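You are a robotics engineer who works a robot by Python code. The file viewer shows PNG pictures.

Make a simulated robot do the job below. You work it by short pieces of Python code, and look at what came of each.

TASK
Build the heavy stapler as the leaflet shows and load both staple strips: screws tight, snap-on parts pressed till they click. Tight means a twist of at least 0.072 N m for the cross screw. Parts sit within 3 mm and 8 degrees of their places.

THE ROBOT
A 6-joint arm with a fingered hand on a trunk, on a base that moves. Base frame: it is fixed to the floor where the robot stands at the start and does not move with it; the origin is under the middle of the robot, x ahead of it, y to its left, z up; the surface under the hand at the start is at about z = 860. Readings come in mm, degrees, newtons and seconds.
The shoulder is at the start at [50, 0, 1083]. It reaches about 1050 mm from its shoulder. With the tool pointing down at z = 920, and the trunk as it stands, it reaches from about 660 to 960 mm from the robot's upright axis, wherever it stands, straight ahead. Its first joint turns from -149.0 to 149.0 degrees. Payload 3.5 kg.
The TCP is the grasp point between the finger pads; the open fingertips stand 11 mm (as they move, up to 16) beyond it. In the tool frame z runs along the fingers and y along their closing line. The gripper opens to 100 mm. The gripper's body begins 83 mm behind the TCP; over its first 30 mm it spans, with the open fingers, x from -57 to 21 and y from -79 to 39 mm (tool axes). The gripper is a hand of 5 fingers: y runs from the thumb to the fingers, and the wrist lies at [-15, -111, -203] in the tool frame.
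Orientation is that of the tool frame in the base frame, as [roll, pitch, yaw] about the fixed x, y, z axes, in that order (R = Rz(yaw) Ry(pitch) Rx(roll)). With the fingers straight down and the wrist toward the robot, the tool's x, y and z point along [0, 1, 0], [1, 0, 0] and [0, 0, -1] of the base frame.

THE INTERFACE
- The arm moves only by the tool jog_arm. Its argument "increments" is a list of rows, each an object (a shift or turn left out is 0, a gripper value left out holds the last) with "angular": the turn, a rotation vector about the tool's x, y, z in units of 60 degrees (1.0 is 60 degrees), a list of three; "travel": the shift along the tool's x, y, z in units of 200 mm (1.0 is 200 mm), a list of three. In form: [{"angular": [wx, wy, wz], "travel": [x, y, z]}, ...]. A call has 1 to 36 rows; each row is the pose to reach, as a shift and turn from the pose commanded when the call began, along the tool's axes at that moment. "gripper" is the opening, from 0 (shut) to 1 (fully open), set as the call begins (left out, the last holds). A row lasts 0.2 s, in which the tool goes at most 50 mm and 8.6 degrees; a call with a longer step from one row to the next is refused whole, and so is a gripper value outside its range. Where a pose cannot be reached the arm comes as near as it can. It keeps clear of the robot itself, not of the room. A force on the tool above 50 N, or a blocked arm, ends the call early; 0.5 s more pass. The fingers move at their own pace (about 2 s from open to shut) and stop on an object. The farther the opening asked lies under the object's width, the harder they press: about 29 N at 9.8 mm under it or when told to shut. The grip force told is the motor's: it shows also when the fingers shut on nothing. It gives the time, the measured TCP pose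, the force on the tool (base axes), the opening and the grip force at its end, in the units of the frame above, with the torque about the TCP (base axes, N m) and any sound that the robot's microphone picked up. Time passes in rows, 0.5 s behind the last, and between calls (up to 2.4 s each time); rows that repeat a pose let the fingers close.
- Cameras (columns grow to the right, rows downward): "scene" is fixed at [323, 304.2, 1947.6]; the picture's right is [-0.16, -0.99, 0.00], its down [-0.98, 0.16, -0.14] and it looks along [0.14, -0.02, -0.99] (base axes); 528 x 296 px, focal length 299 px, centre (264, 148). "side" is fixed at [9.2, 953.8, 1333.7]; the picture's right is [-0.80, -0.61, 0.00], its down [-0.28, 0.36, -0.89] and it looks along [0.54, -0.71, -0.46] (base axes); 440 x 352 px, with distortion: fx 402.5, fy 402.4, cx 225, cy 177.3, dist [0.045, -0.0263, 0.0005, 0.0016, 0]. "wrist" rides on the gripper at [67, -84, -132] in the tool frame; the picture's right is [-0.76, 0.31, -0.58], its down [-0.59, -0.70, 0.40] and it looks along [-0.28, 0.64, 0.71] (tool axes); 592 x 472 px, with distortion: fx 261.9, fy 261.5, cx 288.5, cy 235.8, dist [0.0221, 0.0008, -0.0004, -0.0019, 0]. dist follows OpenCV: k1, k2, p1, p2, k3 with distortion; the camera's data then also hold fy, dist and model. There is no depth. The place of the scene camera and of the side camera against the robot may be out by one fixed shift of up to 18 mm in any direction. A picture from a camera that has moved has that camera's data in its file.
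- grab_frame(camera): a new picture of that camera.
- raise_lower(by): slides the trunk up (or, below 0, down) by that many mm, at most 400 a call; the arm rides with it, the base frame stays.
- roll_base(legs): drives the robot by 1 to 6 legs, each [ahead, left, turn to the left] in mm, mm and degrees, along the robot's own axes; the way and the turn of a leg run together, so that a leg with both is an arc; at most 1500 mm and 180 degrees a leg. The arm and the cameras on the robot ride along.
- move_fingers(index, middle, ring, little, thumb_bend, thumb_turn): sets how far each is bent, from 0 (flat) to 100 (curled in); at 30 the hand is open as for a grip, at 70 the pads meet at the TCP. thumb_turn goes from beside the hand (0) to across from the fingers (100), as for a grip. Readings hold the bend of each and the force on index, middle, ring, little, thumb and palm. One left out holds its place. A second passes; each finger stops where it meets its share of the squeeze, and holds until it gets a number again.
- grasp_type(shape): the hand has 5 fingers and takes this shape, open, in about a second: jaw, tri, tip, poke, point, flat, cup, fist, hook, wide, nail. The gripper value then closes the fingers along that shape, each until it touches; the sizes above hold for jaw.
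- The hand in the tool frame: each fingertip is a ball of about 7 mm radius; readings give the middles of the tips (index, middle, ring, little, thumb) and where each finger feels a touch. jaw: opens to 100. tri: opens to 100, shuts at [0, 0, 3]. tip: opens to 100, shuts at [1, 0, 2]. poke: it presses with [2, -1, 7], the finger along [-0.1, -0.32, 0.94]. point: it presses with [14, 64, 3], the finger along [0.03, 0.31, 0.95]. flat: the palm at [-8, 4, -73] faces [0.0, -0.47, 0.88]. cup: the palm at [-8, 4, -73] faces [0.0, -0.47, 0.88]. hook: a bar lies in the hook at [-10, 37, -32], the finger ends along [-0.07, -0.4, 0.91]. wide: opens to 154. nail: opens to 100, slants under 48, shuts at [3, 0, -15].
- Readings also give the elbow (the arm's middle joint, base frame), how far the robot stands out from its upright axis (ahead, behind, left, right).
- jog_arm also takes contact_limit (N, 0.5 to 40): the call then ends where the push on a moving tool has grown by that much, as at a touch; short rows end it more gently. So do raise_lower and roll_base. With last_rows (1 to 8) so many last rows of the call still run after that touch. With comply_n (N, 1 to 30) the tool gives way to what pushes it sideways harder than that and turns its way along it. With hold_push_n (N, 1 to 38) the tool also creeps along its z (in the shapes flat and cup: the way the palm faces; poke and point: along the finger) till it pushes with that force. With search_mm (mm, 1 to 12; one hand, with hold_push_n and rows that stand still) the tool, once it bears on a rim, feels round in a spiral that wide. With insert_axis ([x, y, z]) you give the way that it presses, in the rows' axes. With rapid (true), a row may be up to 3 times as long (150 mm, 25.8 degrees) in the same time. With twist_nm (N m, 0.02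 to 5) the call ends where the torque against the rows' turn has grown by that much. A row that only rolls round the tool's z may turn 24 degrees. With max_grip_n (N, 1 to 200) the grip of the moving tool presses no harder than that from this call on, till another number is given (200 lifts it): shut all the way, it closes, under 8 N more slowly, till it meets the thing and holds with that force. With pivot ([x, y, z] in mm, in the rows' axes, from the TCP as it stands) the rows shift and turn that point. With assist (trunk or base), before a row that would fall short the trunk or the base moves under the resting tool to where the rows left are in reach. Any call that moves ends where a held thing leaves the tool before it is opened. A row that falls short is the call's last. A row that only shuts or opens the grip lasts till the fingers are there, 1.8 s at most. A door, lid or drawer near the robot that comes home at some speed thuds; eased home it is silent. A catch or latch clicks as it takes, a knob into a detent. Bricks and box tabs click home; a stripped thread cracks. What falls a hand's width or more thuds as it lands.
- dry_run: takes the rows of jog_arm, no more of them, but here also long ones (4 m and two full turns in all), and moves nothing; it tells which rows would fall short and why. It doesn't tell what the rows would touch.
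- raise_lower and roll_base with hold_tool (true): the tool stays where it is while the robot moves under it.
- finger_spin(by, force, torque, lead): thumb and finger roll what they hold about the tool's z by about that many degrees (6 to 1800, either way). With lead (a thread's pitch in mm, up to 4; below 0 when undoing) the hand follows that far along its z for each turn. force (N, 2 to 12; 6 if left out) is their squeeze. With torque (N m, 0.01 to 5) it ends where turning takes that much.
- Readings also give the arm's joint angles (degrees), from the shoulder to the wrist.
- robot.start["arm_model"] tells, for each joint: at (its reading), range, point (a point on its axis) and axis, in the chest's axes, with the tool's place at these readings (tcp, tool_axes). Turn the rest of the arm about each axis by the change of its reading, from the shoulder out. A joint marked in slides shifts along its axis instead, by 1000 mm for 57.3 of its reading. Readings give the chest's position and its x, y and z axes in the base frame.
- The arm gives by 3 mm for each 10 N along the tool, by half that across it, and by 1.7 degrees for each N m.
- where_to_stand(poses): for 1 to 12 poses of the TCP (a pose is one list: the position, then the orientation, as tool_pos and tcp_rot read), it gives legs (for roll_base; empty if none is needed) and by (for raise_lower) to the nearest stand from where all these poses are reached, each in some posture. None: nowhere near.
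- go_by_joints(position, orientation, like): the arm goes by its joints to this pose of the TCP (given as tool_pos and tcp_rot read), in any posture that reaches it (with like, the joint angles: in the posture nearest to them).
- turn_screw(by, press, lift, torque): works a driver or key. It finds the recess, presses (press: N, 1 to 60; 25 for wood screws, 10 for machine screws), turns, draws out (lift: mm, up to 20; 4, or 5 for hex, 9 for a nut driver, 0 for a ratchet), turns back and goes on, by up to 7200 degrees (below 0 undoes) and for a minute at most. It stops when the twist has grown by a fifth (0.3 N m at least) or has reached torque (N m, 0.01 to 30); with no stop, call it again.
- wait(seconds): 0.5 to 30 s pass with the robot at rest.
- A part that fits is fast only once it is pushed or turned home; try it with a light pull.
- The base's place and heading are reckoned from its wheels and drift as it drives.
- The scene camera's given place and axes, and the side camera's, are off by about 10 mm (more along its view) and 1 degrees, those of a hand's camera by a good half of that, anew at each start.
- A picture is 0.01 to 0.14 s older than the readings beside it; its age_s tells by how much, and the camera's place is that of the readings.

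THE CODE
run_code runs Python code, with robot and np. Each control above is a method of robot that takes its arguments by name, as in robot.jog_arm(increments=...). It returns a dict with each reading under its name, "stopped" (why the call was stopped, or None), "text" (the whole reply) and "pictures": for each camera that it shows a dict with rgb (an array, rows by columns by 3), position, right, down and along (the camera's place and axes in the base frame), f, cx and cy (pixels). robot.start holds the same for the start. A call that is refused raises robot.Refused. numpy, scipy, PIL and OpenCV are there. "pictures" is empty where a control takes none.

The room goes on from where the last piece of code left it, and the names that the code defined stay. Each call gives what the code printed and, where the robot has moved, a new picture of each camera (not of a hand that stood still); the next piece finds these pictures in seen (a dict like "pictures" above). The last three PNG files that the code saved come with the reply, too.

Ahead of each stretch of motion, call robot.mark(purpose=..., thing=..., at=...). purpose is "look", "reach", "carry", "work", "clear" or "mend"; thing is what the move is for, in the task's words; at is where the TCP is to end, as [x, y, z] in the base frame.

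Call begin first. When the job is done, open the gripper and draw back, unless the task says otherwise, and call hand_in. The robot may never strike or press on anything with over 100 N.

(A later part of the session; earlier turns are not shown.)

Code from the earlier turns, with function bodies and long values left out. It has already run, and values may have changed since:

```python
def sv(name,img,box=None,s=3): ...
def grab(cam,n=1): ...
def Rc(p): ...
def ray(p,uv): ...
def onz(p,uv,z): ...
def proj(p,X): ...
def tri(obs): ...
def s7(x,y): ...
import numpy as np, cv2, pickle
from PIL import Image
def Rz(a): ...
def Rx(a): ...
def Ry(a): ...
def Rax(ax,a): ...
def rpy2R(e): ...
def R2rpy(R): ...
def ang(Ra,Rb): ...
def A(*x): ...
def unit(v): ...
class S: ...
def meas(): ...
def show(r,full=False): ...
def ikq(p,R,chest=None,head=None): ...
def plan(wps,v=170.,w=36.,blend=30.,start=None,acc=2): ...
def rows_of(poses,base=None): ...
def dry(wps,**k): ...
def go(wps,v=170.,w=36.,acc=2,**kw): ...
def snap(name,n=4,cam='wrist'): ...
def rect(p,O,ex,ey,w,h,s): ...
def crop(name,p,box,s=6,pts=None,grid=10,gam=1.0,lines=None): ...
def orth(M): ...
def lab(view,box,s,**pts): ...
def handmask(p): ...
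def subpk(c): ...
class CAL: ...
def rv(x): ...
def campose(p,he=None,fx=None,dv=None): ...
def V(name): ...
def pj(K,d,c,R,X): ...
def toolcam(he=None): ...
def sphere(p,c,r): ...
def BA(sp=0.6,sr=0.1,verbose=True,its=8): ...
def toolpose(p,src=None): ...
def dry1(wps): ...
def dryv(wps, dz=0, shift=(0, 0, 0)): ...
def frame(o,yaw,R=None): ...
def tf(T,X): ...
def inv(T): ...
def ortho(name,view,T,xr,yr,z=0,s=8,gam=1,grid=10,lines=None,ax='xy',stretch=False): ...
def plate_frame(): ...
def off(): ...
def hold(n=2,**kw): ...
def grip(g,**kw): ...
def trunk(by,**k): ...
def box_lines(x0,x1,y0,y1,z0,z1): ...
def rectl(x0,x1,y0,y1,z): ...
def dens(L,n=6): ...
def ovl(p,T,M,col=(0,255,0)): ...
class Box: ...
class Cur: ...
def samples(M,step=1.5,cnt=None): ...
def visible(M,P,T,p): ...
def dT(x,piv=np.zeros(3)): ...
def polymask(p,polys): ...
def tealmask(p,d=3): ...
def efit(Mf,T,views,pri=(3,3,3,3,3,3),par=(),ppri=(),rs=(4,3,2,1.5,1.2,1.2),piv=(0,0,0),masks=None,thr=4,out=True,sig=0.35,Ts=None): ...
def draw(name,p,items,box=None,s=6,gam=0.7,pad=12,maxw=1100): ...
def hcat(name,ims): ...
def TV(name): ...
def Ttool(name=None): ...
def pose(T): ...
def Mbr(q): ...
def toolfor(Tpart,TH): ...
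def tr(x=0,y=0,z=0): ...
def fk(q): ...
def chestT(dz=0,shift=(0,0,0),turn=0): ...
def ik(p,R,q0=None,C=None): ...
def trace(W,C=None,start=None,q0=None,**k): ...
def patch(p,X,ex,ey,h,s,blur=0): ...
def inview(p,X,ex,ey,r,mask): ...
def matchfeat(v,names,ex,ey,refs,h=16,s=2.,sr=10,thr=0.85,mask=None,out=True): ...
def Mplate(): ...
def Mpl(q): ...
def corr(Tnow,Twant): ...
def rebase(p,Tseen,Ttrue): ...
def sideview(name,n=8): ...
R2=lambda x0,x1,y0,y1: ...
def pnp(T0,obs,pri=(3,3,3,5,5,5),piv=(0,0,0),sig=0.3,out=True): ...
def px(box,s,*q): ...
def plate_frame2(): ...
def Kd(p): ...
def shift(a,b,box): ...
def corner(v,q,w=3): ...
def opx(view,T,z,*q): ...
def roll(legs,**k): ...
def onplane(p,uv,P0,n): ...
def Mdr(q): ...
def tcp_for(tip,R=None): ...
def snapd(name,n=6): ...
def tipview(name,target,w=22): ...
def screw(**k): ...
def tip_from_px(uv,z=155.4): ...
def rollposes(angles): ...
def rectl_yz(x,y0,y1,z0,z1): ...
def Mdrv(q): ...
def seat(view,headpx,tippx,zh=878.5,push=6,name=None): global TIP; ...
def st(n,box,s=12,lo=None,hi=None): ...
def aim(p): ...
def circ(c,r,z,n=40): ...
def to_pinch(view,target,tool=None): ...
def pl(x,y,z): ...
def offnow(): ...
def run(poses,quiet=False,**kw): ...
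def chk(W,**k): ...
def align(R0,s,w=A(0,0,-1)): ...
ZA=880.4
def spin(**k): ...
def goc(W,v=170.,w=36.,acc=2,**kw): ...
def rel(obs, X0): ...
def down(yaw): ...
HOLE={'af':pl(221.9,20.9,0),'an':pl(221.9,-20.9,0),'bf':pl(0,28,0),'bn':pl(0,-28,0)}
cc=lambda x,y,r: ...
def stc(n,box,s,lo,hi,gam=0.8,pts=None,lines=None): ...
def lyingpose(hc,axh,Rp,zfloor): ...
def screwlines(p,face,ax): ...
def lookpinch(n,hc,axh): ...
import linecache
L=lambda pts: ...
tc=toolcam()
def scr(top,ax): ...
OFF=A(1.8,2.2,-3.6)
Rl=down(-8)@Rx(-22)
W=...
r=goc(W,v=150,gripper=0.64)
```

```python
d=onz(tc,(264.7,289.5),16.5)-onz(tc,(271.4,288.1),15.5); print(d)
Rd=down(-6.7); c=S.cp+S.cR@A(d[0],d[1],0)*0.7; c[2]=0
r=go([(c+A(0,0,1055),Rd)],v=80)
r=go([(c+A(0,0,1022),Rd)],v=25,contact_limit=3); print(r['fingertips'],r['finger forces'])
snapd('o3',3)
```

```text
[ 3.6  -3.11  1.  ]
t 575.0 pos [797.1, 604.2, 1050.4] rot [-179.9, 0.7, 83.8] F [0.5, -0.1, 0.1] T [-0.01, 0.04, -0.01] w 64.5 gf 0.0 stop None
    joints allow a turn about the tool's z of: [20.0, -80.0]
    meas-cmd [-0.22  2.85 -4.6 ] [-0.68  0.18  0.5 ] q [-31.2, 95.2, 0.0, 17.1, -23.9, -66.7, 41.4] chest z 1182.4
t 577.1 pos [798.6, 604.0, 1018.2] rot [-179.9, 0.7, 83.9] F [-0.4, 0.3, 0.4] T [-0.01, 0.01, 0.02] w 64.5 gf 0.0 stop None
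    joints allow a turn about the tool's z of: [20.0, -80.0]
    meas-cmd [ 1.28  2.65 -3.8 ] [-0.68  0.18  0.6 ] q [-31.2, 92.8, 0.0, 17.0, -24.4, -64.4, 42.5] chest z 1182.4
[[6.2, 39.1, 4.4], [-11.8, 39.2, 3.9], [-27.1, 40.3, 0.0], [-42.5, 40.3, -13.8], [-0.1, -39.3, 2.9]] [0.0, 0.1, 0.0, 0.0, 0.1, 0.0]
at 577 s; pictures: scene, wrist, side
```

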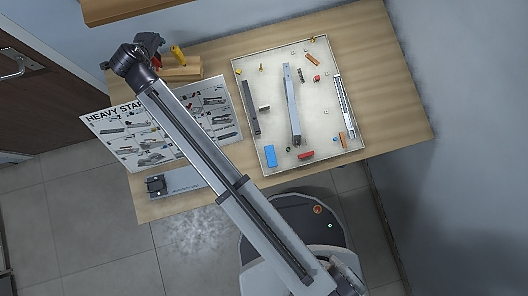

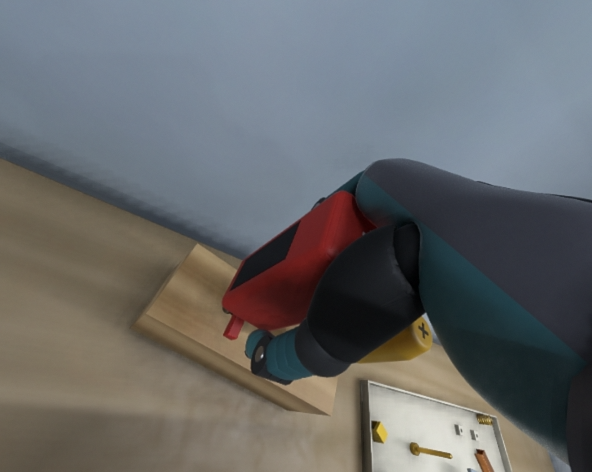

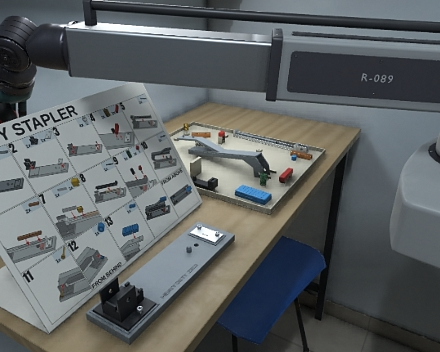

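```python
r=run([(S.cp,S.cR)]*4,gripper=0,max_grip_n=200); print(r['text'])
robot.mark(purpose='carry',thing='electric cross driver',at=[358,672,1043])
r=go([(S.cp+A(0,0,40),None,35),(S.cp+A(0.8,-1.5,76),None,50)],contact_limit=12); print(r['fingertips'],r['finger forces'])
snapd('o4',6)
hcat('a.png',[stc('o4',(170,270,270,360),8,0,255,gam=1),stc('d5',(170,270,270,360),8,0,255,gam=1)])
```

```text
t 579.2 pos [798.6, 604.2, 1018.1] rot [-180.0, 0.7, 83.8] F [0.5, 1.3, 0.8] T [0.02, -0.02, 0.02] w 34.8 gf 29.0 stop None
    mean force: [0.23, 0.04, 0.16] | touch: [[5.8, 20.4, 3.7], [-11.2, 21.5, 2.6], -, -, [-0.1, -20.8, 2.5]] | joints allow a turn about the tool's z of: [20.0, -80.0]
    meas-cmd [ 1.28  2.85 -3.9 ] [-0.7   0.08  0.5 ] q [-31.2, 92.8, 0.0, 17.0, -24.4, -64.4, 42.5] chest z 1182.4
time_s: 579.2
tool_pos: [798.6, 604.2, 1018.1]
tcp_rot: [-180.0, 0.7, 83.8]
ft_force: [0.5, 1.3, 0.8]
mean force: [0.23, 0.04, 0.16]
wrist_torque: [0.02, -0.02, 0.02]
grip_width: 34.8
gripper_force: 29.0
shape: jaw
bend: [55.0, 55.0, 60.0, 59.0, 55.0, 100.0]
finger forces: [16.3, 8.1, 0.0, 0.1, 24.6, 0.1]
fingertips: [[5.6, 25.0, 3.7], [-11.0, 25.5, 3.4], [-27.2, 19.9, -0.2], [-43.2, 21.8, -10.5], [-0.6, -25.0, 1.4]]
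touch: [[5.8, 20.4, 3.7], [-11.2, 21.5, 2.6], -, -, [-0.1, -20.8, 2.5]]
joint angles: [-31.2, 92.8, 0.0, 17.0, -24.4, -64.4, 42.5]
elbow: [600.6, 550.4, 1213.3]
joints allow a turn about the tool's z of: [20.0, -80.0]
trunk travel left (down, up): [-678.0, 32.0]
robot x, y, heading: [-24.9, 196.4, -0.0]
stands out: [883.0, 319.0, 502.0, 310.0]
chest position: [-24.5, 198.5, 1182.4]
chest axes: [[1.0, 0.0026, 0.0003], [-0.0026, 1.0, -0.0016], [-0.0003, 0.0016, 1.0]]
t 582.9 pos [798.5, 602.7, 1094.4] rot [-179.9, 0.7, 83.8] F [-0.2, 0.1, -2.9] T [0.01, -0.03, 0.0] w 31.6 gf 28.9 stop None
    touch: [[8.3, 20.9, 4.7], [-9.5, 21.1, 4.3], -, -, [2.6, -20.7, 2.4]] | joints allow a turn about the tool's z of: [20.0, -70.0]
    meas-cmd [ 0.38  2.85 -3.6 ] [-0.68  0.18  0.5 ] q [-31.1, 98.4, 0.0, 17.4, -23.4, -69.5, 39.9] chest z 1182.8
[[8.1, 25.0, 4.2], [-10.2, 26.5, 4.5], [-27.3, 18.6, -0.1], [-43.2, 20.6, -10.7], [1.3, -26.0, 2.0]] [17.6, 9.0, 0.0, 0.0, 26.6, 0.1]
at 583 s; pictures: scene, wrist, side, a.png
```

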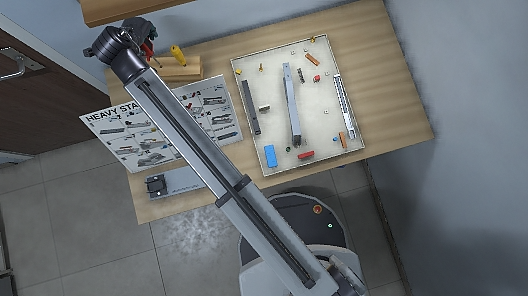

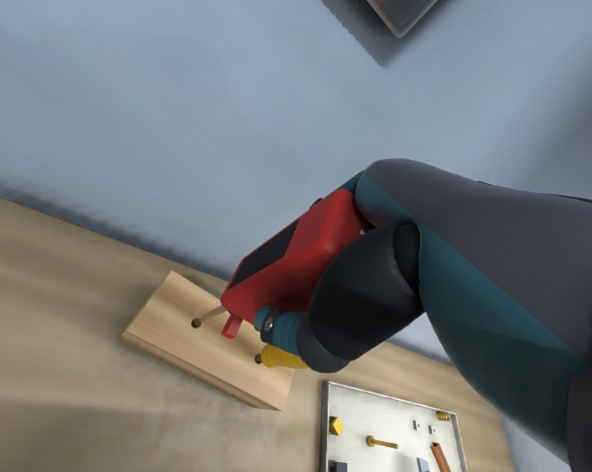

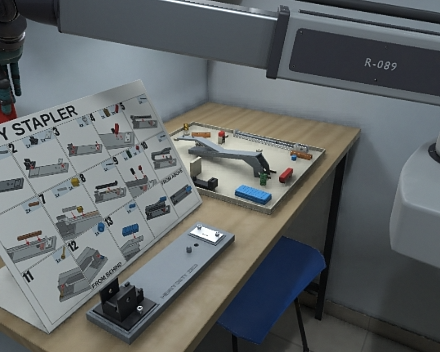

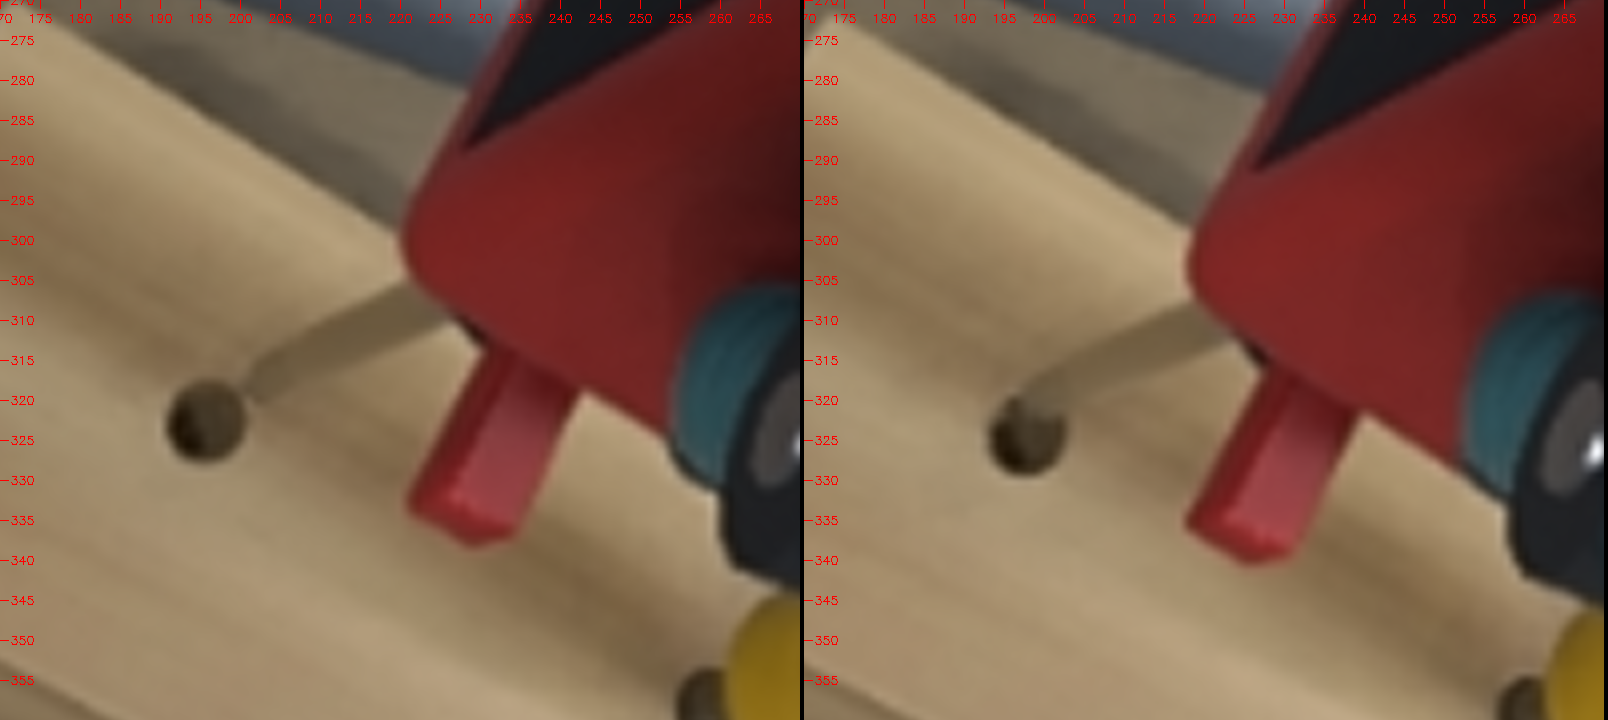

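```python
TIP=tip_from_px((200.8,318.7),151.3); print(TIP)
W=[(S.cp+A(0,0,10),None,60),(A(750,585,1110),None,120),(A(742,470,1110),None,150),(A(775,370,1110),None)]
r=goc(W,acc=2)
r=roll([[-97,-187,0]])
OFF=A(3.0,2.2,-3.8); Rd=down(0)
hd=A(*HOLE['af'][:2],ZA+7.3)
W=[(A(540,280,1100),Rd),(A(445,400,1068),Rd),(aim(hd+A(0,0,9))-Rd@TIP,Rd,80)]
trace(W,q0=np.array(S.last['joint angles']))
r=goc(W,v=180)
snapd('o5',6); q=snap('o5s',8,'side'); q['fixed']='side'
p=V('o5'); u=proj(p,hd); us=proj(V('o5s'),hd); tw=tf(Ttool('o5'),TIP); print(tw-hd)
hcat('a.png',[stc('o5',(180,300,225,345),18,0,255,gam=1,pts=[u,proj(p,tw)]),stc('o5s',(int(us[0])-18,int(us[1])-24,int(us[0])+18,int(us[1])+12),22,0,255,gam=1,pts=[us,proj(V('o5s'),tw)])])
```

```text
[  3.15   2.72 151.3 ]
t 585.8 pos [777.5, 374.6, 1107.5] rot [-179.9, 0.5, 83.3] F [-0.1, -0.1, -3.3] T [0.02, 0.0, -0.01] w 30.8 gf 29.1 stop None
    touch: [[3.9, 20.6, 3.8], [-10.6, 19.9, 4.2], -, -, [1.1, -21.0, 1.9]] | joints allow a turn about the tool's z of: [90.0, -80.0]
    meas-cmd [ 2.5  4.6 -2.5] [-0.48  0.16 -0.  ] q [-15.1, 100.9, 0.0, 11.3, -14.5, -66.7, 23.4] chest z 1182.4
t 588.0 pos [678.8, 185.0, 1107.7] rot [-179.9, 0.5, 83.3] F [0.0, 0.7, -3.5] T [-0.02, -0.01, 0.0] w 30.8 gf 29.1 stop None
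    touch: [[7.0, 20.3, 3.6], [-11.3, 20.3, 3.7], -, -, [-1.1, -21.1, 2.0]]
[-126.5, 8.1, 0.4] [-123.4, 9.7, 1182.4] [1.0, 0.003, 0.0002] [-0.48  0.16 -0.02]
n 16 min [-48.   97.3   0.    4.6 -28.  -72.6  23.4] max [-15.4 102.    0.   10.7 -14.1 -67.   50.7] end [-48.   97.3   0.    5.5 -28.  -72.6  50.7] bad []
t 591.3 pos [421.2, 451.9, 1047.2] rot [-180.0, 0.8, 89.8] F [-0.1, 0.3, -3.4] T [-0.03, 0.03, 0.02] w 30.7 gf 29.1 stop None
    touch: [[5.8, 19.3, 4.6], [-9.8, 20.0, 4.0], -, -, [0.7, -21.6, 2.3]] | joints allow a turn about the tool's z of: [70.0, -100.0]
    meas-cmd [ 0.97  1.56 -4.6 ] [-0.8  0.  -0.2] q [-47.9, 96.6, 0.0, 5.8, -28.3, -72.6, 50.8] chest z 1182.9
[-2.1  -2.71  8.15]
at 591 s; pictures: scene, wrist, side, a.png
```

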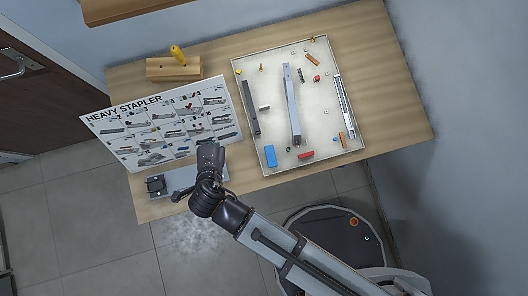

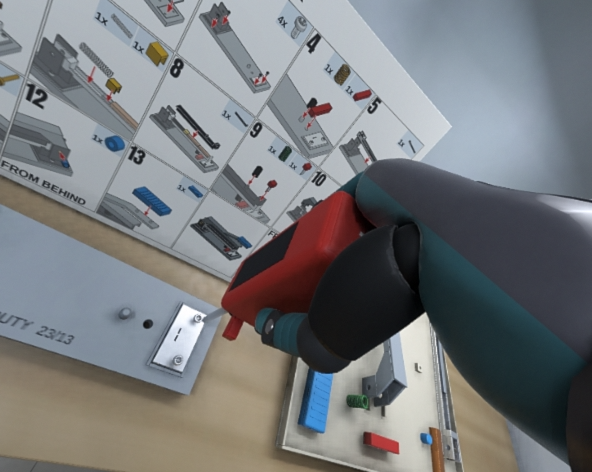

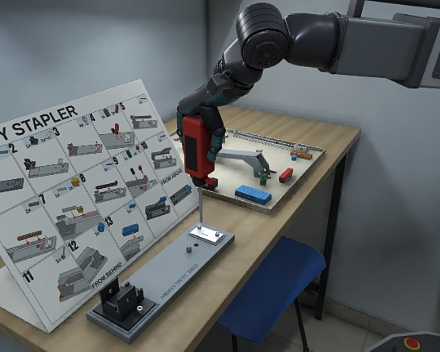

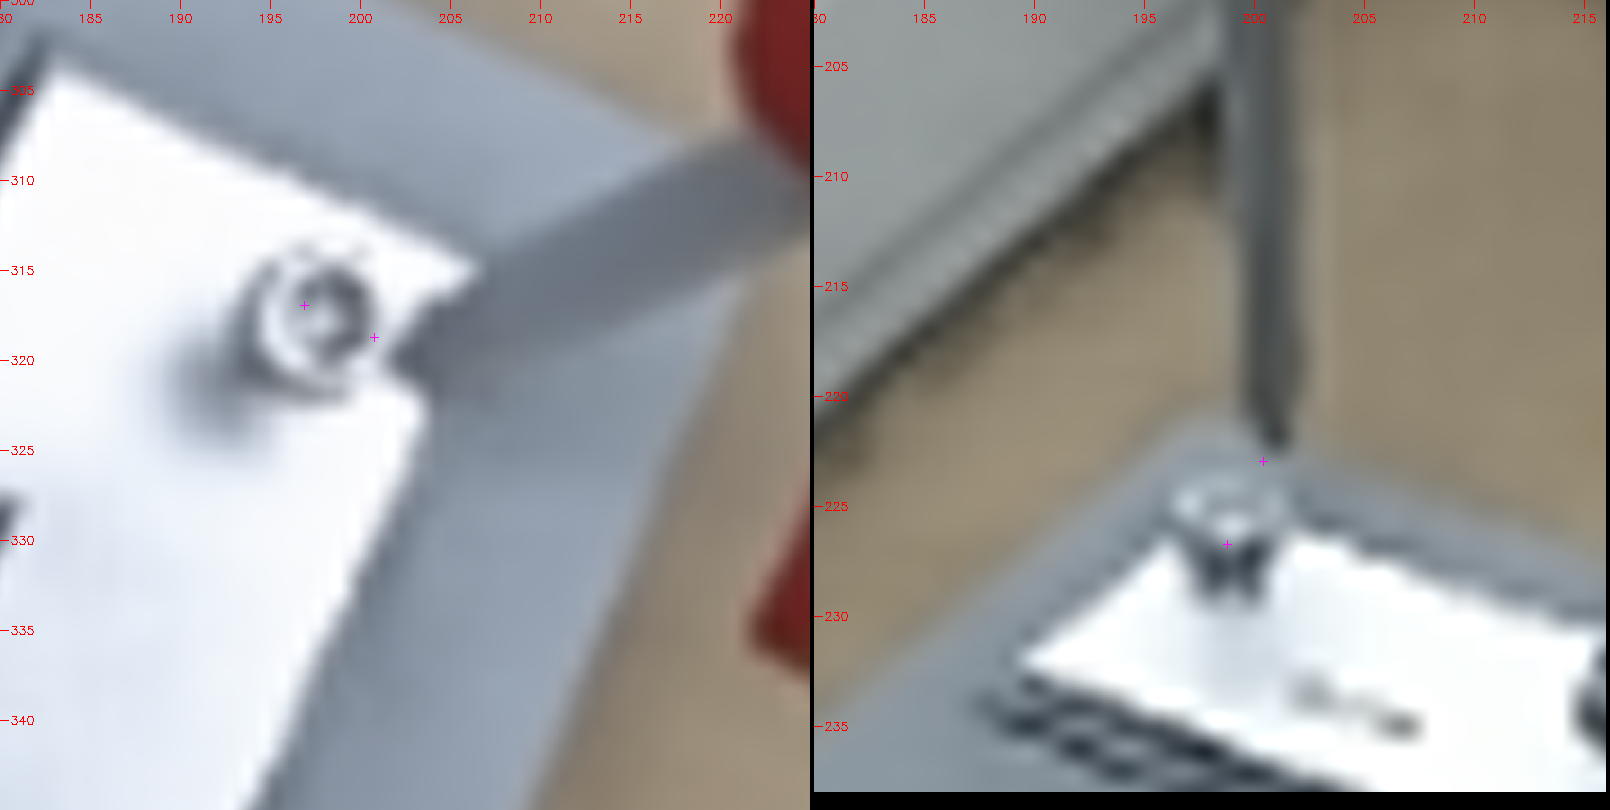

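```python
X,e=rel([(V('o5'),(198.2,317.6),(201.2,320.2)),(V('o5s'),(198.9,225.0),(201.1,222.9))],hd); d=hd-X; print(d,e)
TIP=tf(inv(Ttool('o5')),X+(onz(V('o5'),(198.2,317.6),hd[2])-hd)); print(TIP)
# level the driver too: the arm sags 0.8 deg
Rn=Rx(0.6)@S.cR; t=S.cp+S.cR@TIP+A(d[0],d[1],d[2]+5)
r=run([(t-Rn@TIP,Rn)]*3)
def drvlook(n,hd):
    snapd(n,6); q=snap(n+'s',8,'side'); q['fixed']='side'
    p=V(n); u=proj(p,hd); us=proj(V(n+'s'),hd); tw=tf(Ttool(n),TIP); print('tip-head',tw-hd)
    hcat('a.png',[stc(n,(182,300,222,340),20,0,255,gam=0.8,pts=[u,proj(p,tw)]),stc(n+'s',(int(us[0])-16,int(us[1])-20,int(us[0])+16,int(us[1])+12),25,0,255,gam=0.8,pts=[us,proj(V(n+'s'),tw)])])
drvlook('o6',hd)
```

```text
[ 2.28  3.48 -4.04] [array([0. , 0.4]), array([-0.2, -0. ])]
[  0.87   2.62 155.45]
t 592.0 pos [423.0, 455.0, 1046.4] rot [180.0, 0.0, 90.0] F [0.2, -0.5, -2.6] T [-0.03, 0.03, 0.02] w 30.7 gf 29.4 stop None
    mean force: [0.29, -0.14, -3.25] | touch: [[6.3, 19.5, 4.1], [-9.5, 20.4, 4.4], -, -, [0.9, -22.3, 2.8]] | joints allow a turn about the tool's z of: [70.0, -100.0]
    meas-cmd [ 0.48  2.8  -6.35] [-0.6 -0.  -0. ] q [-47.7, 96.6, 0.0, 5.8, -28.0, -72.0, 50.9] chest z 1182.9
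tip-head [ 0.26 -0.16  3.34]
at 592 s; pictures: scene, wrist, side, a.png
```

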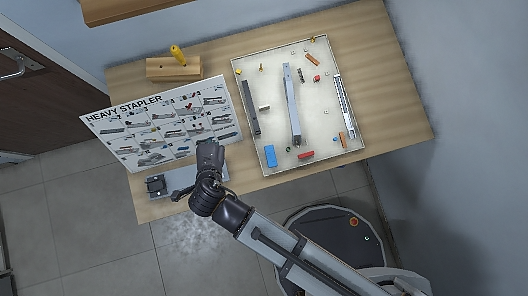

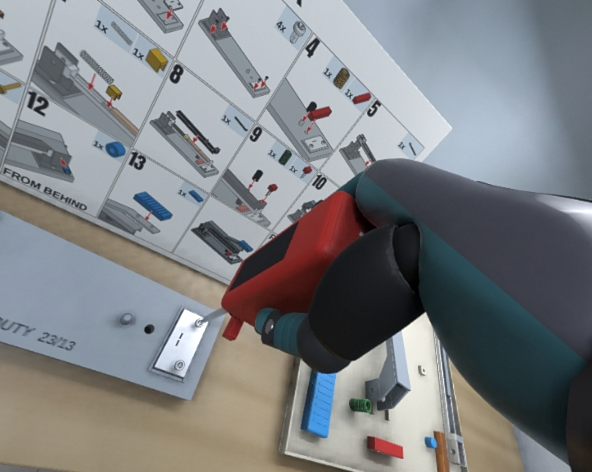

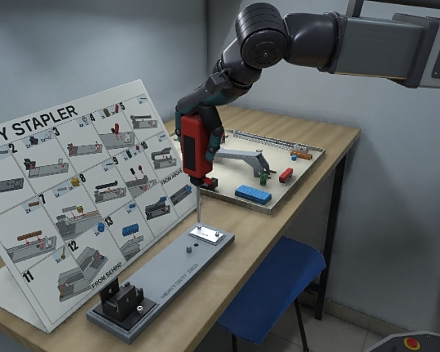

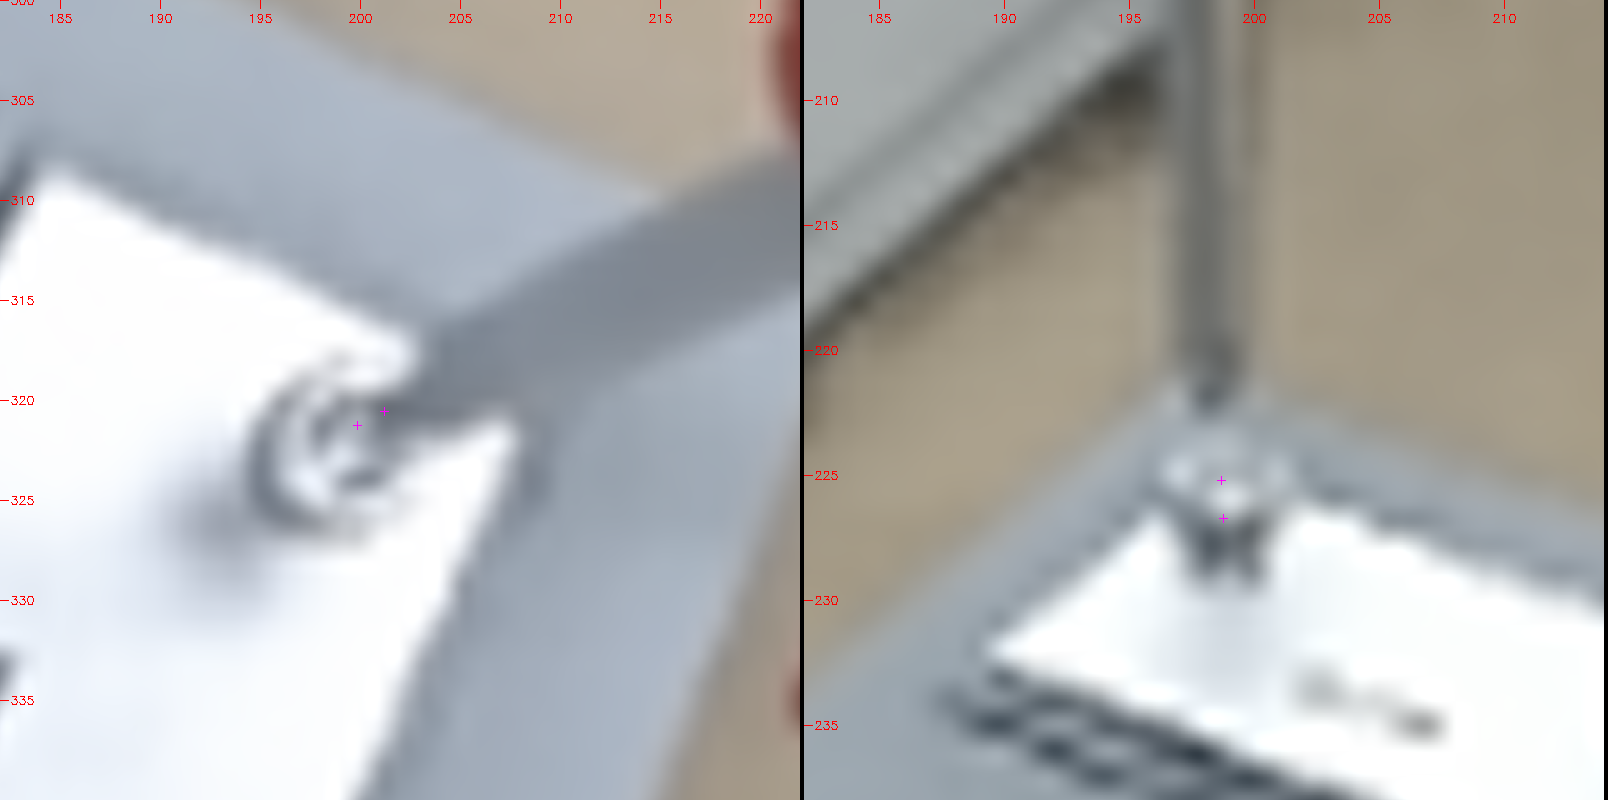

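```python
robot.mark(purpose='work',thing='far anvil cross screw',at=(meas()[0]-A(0,0,12)).tolist())
r=screw(by=3600,press=12,lift=5,torque=0.11); print(r['text'])
drvlook('o7',hd-A(0,0,4))
```

```text
t 615.4 pos [426.9, 458.8, 1033.7] rot [179.4, -1.2, 93.0] F [-0.7, -0.1, -5.2] T [0.14, -0.01, 0.46] w 31.6 gf 29.7 stop the twist has grown
    touch: [[6.7, 20.3, 3.9], [-10.7, 25.8, 5.4], -, -, [-9.6, -18.9, 1.4]] | heard: click | turned: 0.0 | stopped: the twist has grown
time_s: 615.4
tool_pos: [426.9, 458.8, 1033.7]
tcp_rot: [179.4, -1.2, 93.0]
ft_force: [-0.7, -0.1, -5.2]
wrist_torque: [0.14, -0.01, 0.46]
grip_width: 31.6
gripper_force: 29.7
shape: jaw
bend: [57.0, 51.0, 61.0, 60.0, 58.0, 100.0]
finger forces: [15.4, 13.7, 0.0, 0.0, 28.8, 0.0]
fingertips: [[7.5, 23.9, 4.4], [-8.8, 29.6, 4.7], [-27.3, 18.6, -0.1], [-43.2, 20.6, -10.7], [-12.5, -23.2, -0.2]]
touch: [[6.7, 20.3, 3.9], [-10.7, 25.8, 5.4], -, -, [-9.6, -18.9, 1.4]]
joint angles: [-47.2, 95.2, 0.0, 5.4, -26.5, -67.9, 48.9]
elbow: [245.2, 356.1, 1227.0]
trunk travel left (down, up): [-678.0, 32.0]
robot x, y, heading: [-126.3, 8.4, 0.4]
stands out: [613.0, 328.0, 523.0, 310.0]
chest position: [-123.6, 11.2, 1182.9]
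chest axes: [[1.0, 0.003, 0.0006], [-0.003, 1.0, -0.0019], [-0.0006, 0.0019, 1.0]]
heard: click
turned: 0.0
stopped: the twist has grown
tip-head [ 4.52  7.15 -5.32]
at 615 s; pictures: scene, wrist, side, a.png
```

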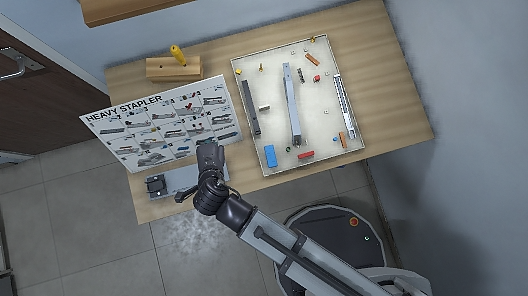

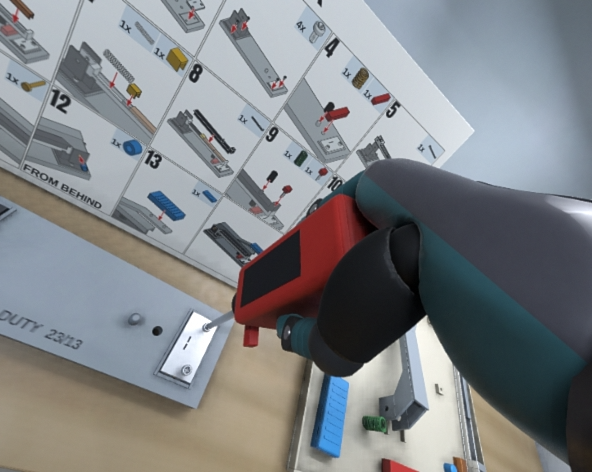

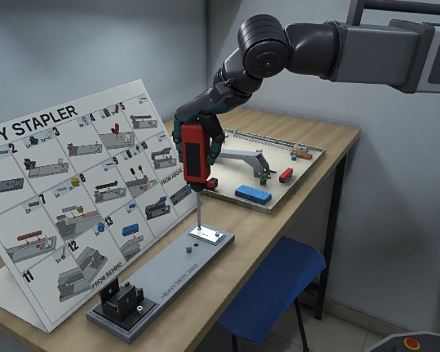

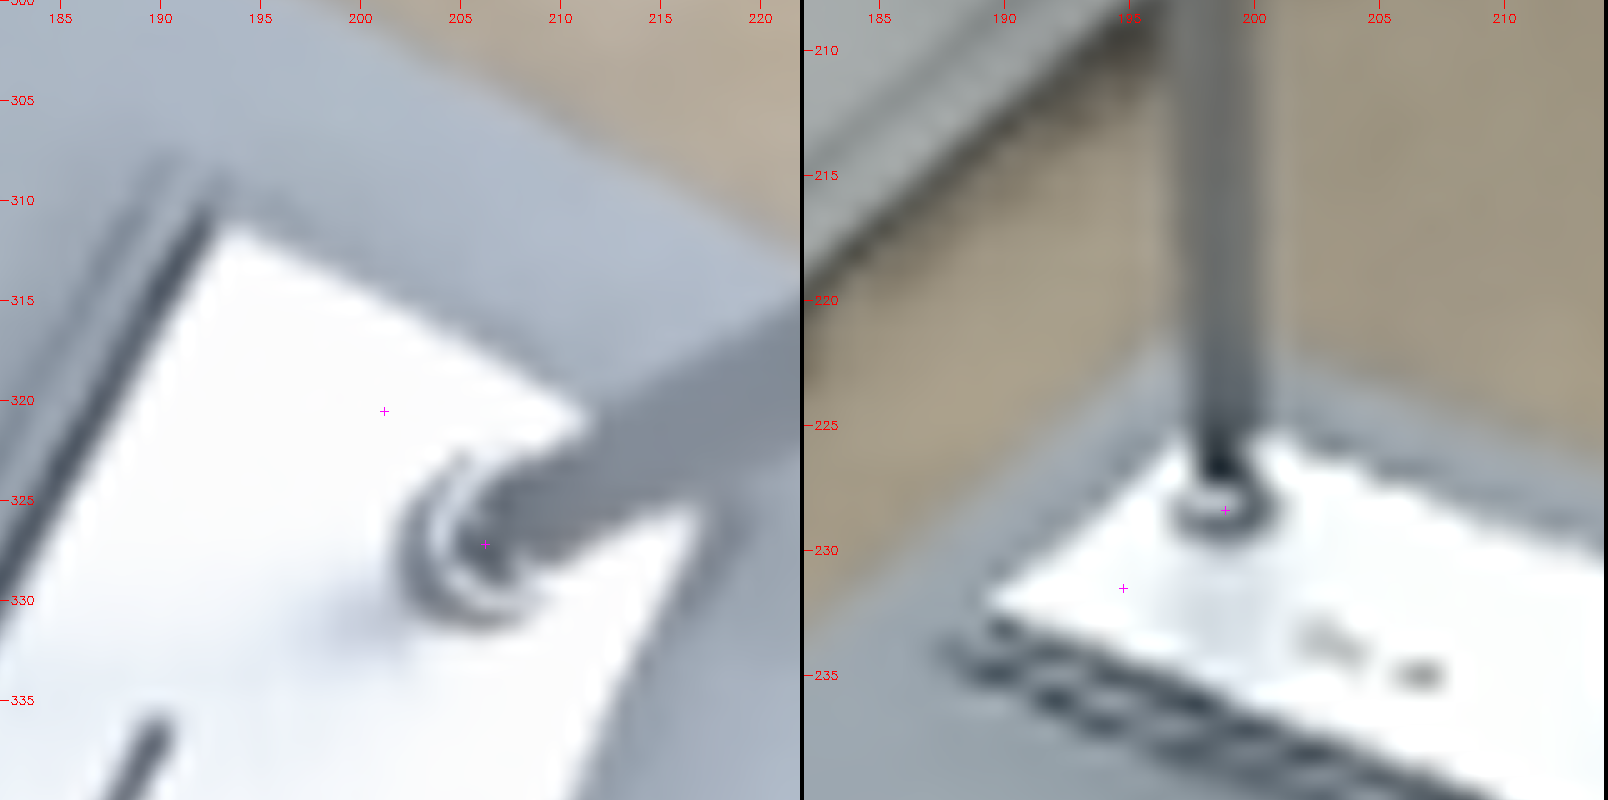

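```python
TIPn=tip_from_px((206.5,327.3),152); print(TIPn)
robot.mark(purpose='clear',thing='far anvil cross screw',at=(meas()[0]+A(0,0,20)).tolist())
t=S.cp+S.cR@TIPn; R0_=S.cR.copy()
r=run([(t-Rz(a)@R0_@TIPn,Rz(a)@R0_) for a in(5,10,13,13)]); print(r['fingertips'])
r=run([(S.cp+A(0,0,k),S.cR) for k in(2,5,10,16,20)]); print(r['fingertips'],r['finger forces'])
snapd('o8',6); q=snap('o8s',8,'side'); q['fixed']='side'; us=proj(V('o8s'),hd)
hcat('a.png',[stc('o8',(170,290,250,370),10,0,255,gam=1),stc('o8s',(int(us[0])-25,int(us[1])-30,int(us[0])+25,int(us[1])+20),16,0,255,gam=1)])
```

```text
[ -6.72  -1.55 152.  ]
t 616.5 pos [425.5, 457.2, 1034.4] rot [179.6, -1.0, 105.5] F [-0.7, 0.0, -5.6] T [0.03, 0.07, 0.05] w 31.6 gf 29.0 stop None
    touch: [[6.1, 19.8, 3.7], [-10.8, 25.2, 3.8], -, -, [-8.0, -18.4, 1.1]] | joints allow a turn about the tool's z of: [90.0, -90.0]
    meas-cmd [ 2.39  0.74 -3.1 ] [-0.25  0.14 -0.5 ] q [-45.0, 95.4, 0.0, 4.8, -18.8, -62.6, 33.7] chest z 1182.9
[[7.7, 24.1, 3.8], [-9.6, 28.7, 3.7], [-27.3, 18.6, -0.1], [-43.2, 20.6, -10.7], [-9.0, -24.9, 1.1]]
t 617.7 pos [426.2, 458.2, 1054.2] rot [179.5, -1.0, 105.3] F [0.5, 0.2, -3.4] T [0.02, 0.03, 0.03] w 31.0 gf 30.0 stop None
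    touch: [[5.5, 19.9, 4.6], [-11.1, 24.7, 3.9], -, -, [-7.8, -18.9, 1.2]] | joints allow a turn about the tool's z of: [90.0, -90.0]
    meas-cmd [ 3.09  1.74 -3.3 ] [-0.22  0.04 -0.7 ] q [-45.0, 97.4, 0.0, 4.9, -18.7, -64.6, 33.3] chest z 1182.9
[[7.7, 24.1, 3.8], [-9.6, 28.7, 3.7], [-27.3, 18.6, -0.1], [-43.2, 20.6, -10.7], [-11.1, -24.5, 1.5]] [15.1, 10.4, 0.0, 0.1, 25.5, 0.0]
at 618 s; pictures: scene, wrist, side, a.png
```

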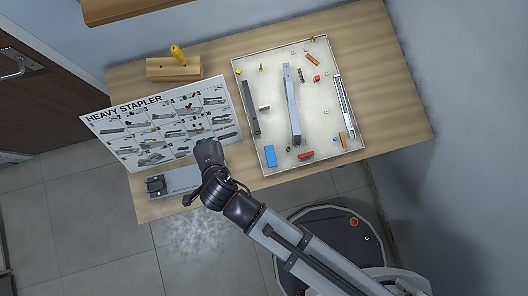

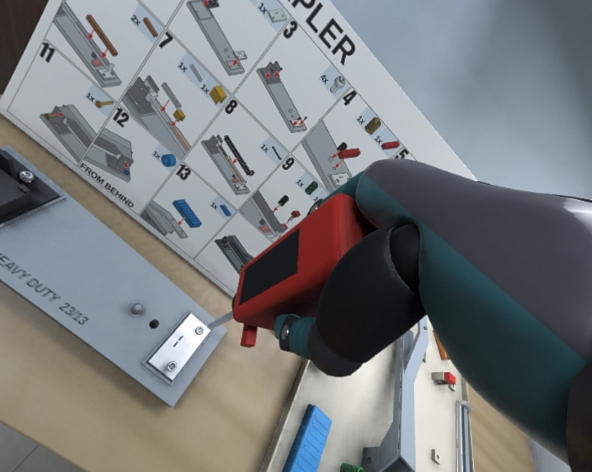

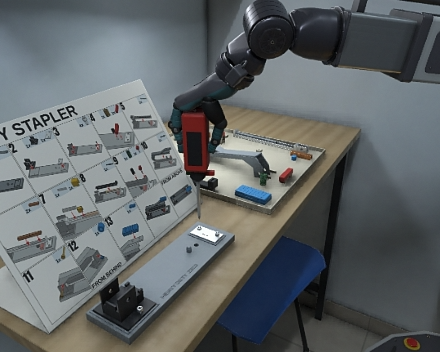

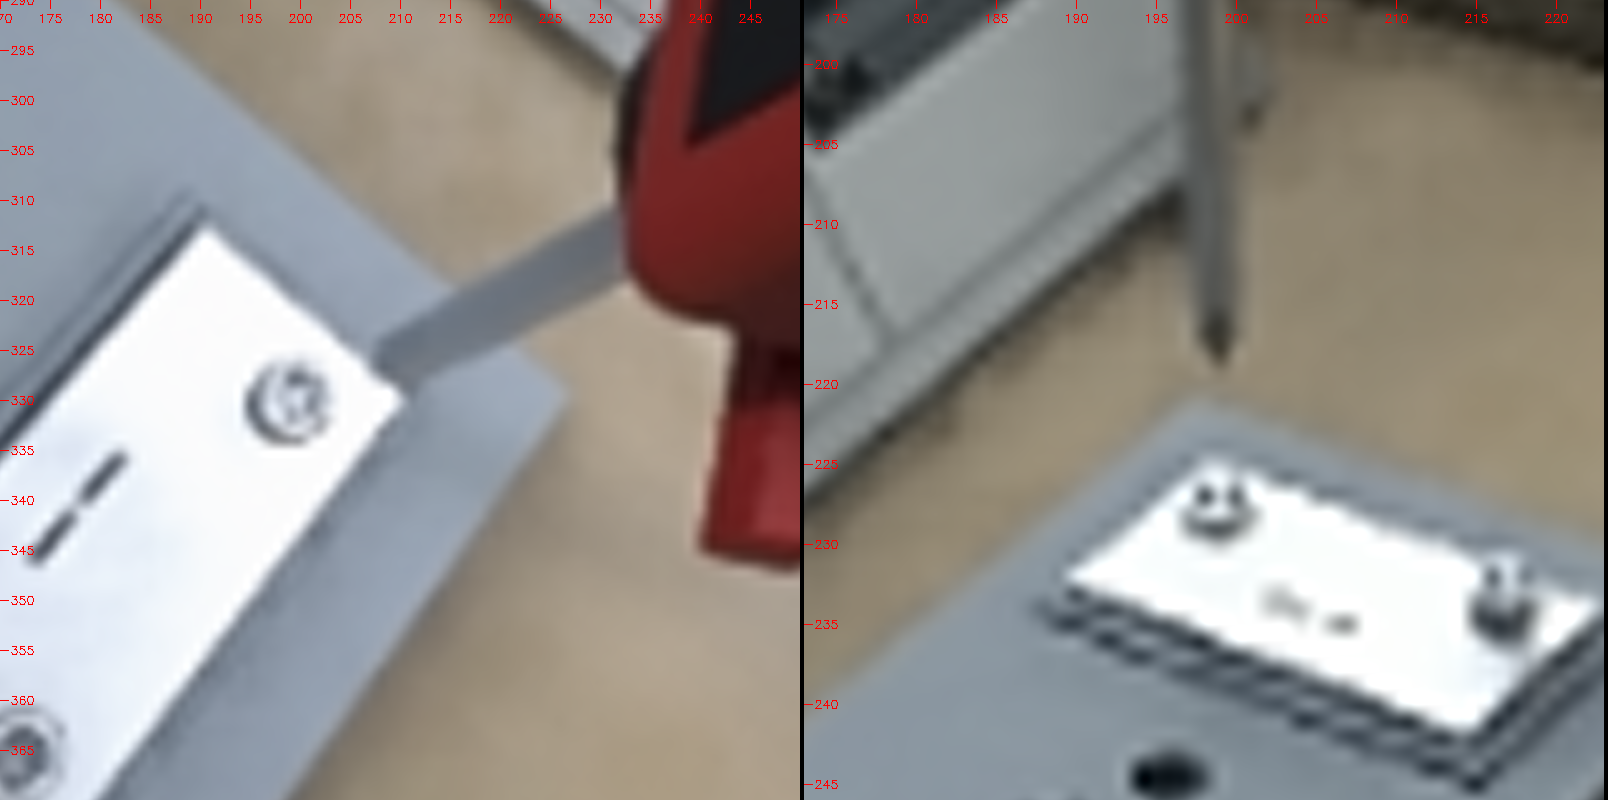

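```python
robot.mark(purpose='reach',thing='near anvil cross screw',at=(HOLE['an']+A(0,0,170)).tolist())
hd=A(*HOLE['an'][:2],ZA+6.5); OFF=A(2.0,2.0,-4.0); TIP=A(-2,1,154); Rn=Rx(0.6)@down(0)
pt=aim(hd+A(0,0,10))-Rn@TIP
r=goc([(pt,Rn)],v=45,max_grip_n=10); print(r['fingertips'],r['finger forces'])
r=run([(pt,Rn)]*3,gripper=0,max_grip_n=200); print(r['fingertips'],r['finger forces'])
drvlook('o9',hd)
```

```text
t 619.6 pos [381.6, 451.3, 1053.7] rot [179.7, -0.5, 89.2] F [0.1, 0.1, -2.6] T [0.02, 0.02, -0.04] w 36.0 gf 10.2 stop None
    touch: [[6.3, 19.7, 3.8], [-10.8, 24.0, 4.7], -, -, [-8.7, -21.1, 0.9]] | joints allow a turn about the tool's z of: [70.0, -110.0]
    meas-cmd [ 0.27  1.09 -1.21] [-0.1 -0.3 -0.8] q [-50.8, 97.4, 0.0, 4.1, -29.2, -74.0, 54.3] chest z 1182.9
[[7.8, 24.4, 3.8], [-9.6, 29.2, 4.9], [-27.3, 18.6, -0.1], [-43.2, 20.6, -10.7], [-9.5, -26.0, 0.8]] [4.4, 4.1, 0.1, 0.0, 8.6, 0.0]
t 620.4 pos [381.3, 451.2, 1053.5] rot [179.7, -0.5, 89.2] F [0.1, 0.3, -2.3] T [0.03, 0.0, 0.02] w 30.9 gf 29.3 stop None
    mean force: [0.3, 0.25, -3.3] | touch: [[5.1, 18.9, 4.0], [-11.0, 25.6, 4.1], -, -, [-12.0, -19.6, 1.7]] | joints allow a turn about the tool's z of: [70.0, -110.0]
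    meas-cmd [-0.03  0.99 -1.41] [-0.1 -0.3 -0.8] q [-50.8, 97.4, 0.0, 4.1, -29.2, -74.0, 54.2] chest z 1182.9
[[6.3, 22.9, 4.4], [-9.6, 29.2, 4.9], [-26.7, 18.1, -0.2], [-42.3, 19.4, -11.1], [-13.9, -22.8, 0.0]] [14.8, 10.1, 0.0, 0.0, 24.8, 0.0]
tip-head [-1.28 -1.03 12.09]
at 620 s; pictures: scene, wrist, side, a.png
```

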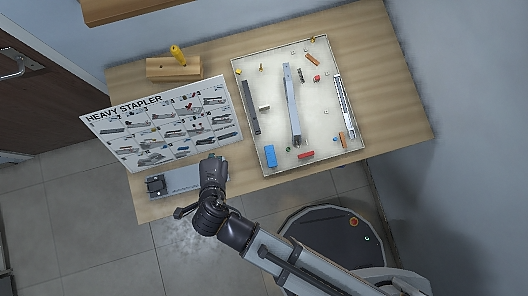

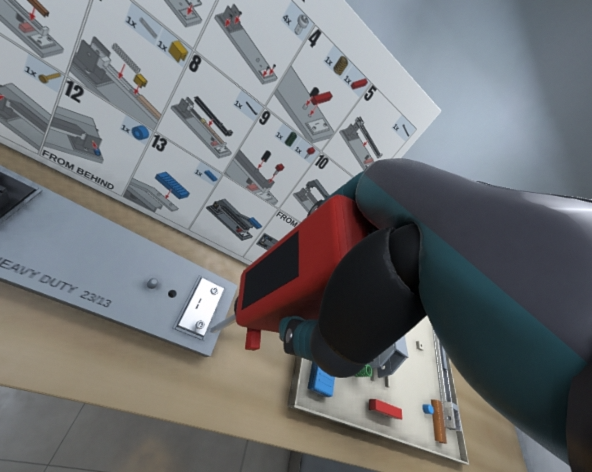

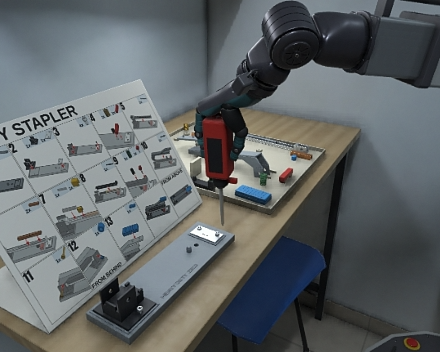

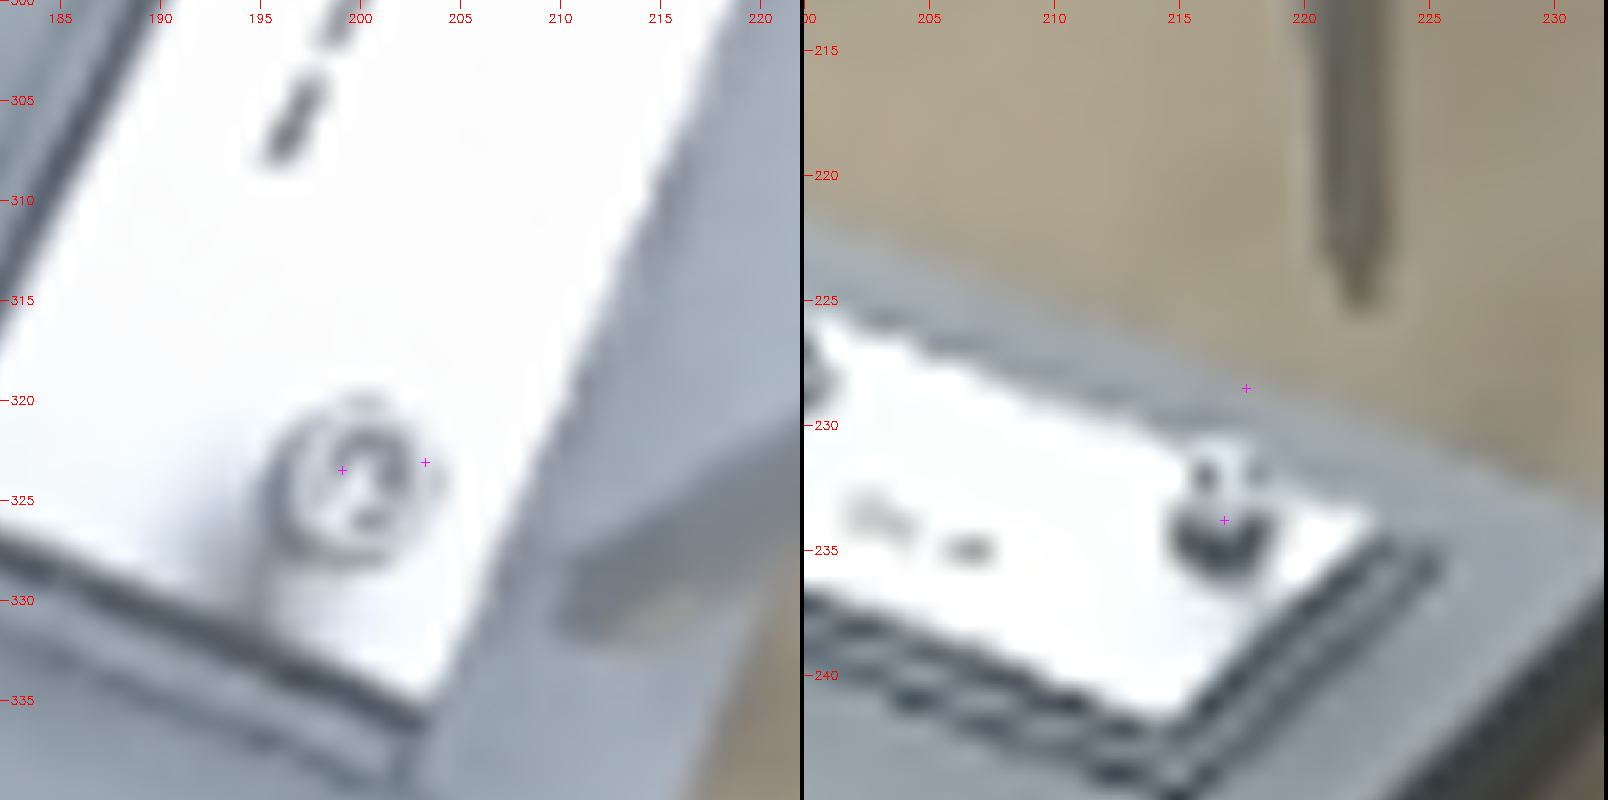

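```python
print(S.last['bend'])
robot.mark(purpose='mend',thing='electric cross driver',at=meas()[0].tolist())
r=robot.move_fingers(index=54.5,middle=62); S.last=r; show(r); print(r['bend'],r['fingertips'],r['finger forces'])
drvlook('o10',hd)
```

```text
[57.0, 52.0, 62.0, 62.0, 58.0, 100.0]
t 621.4 pos [381.3, 451.2, 1053.5] rot [179.8, -0.5, 89.2] F [-0.4, 0.7, -3.3] T [0.04, 0.01, 0.02] w 38.2 gf 19.9 stop None
    mean force: [-0.13, 0.03, -3.19] | touch: [[8.3, 23.8, -63.5], [-12.5, 27.9, 5.9], [-21.2, 17.0, 0.9], -, [-8.4, -15.1, 1.5]]
[52.0, 49.0, 62.0, 61.0, 58.0, 100.0] [[6.9, 31.3, 2.6], [-11.0, 33.1, 5.9], [-26.7, 18.1, -0.2], [-43.0, 19.9, -10.8], [-9.9, -20.9, 0.5]] [4.8, 14.6, 0.3, 0.1, 19.6, 0.0]
tip-head [-1.43 -1.04 12.11]
at 621 s; pictures: scene, wrist, side, a.png
```

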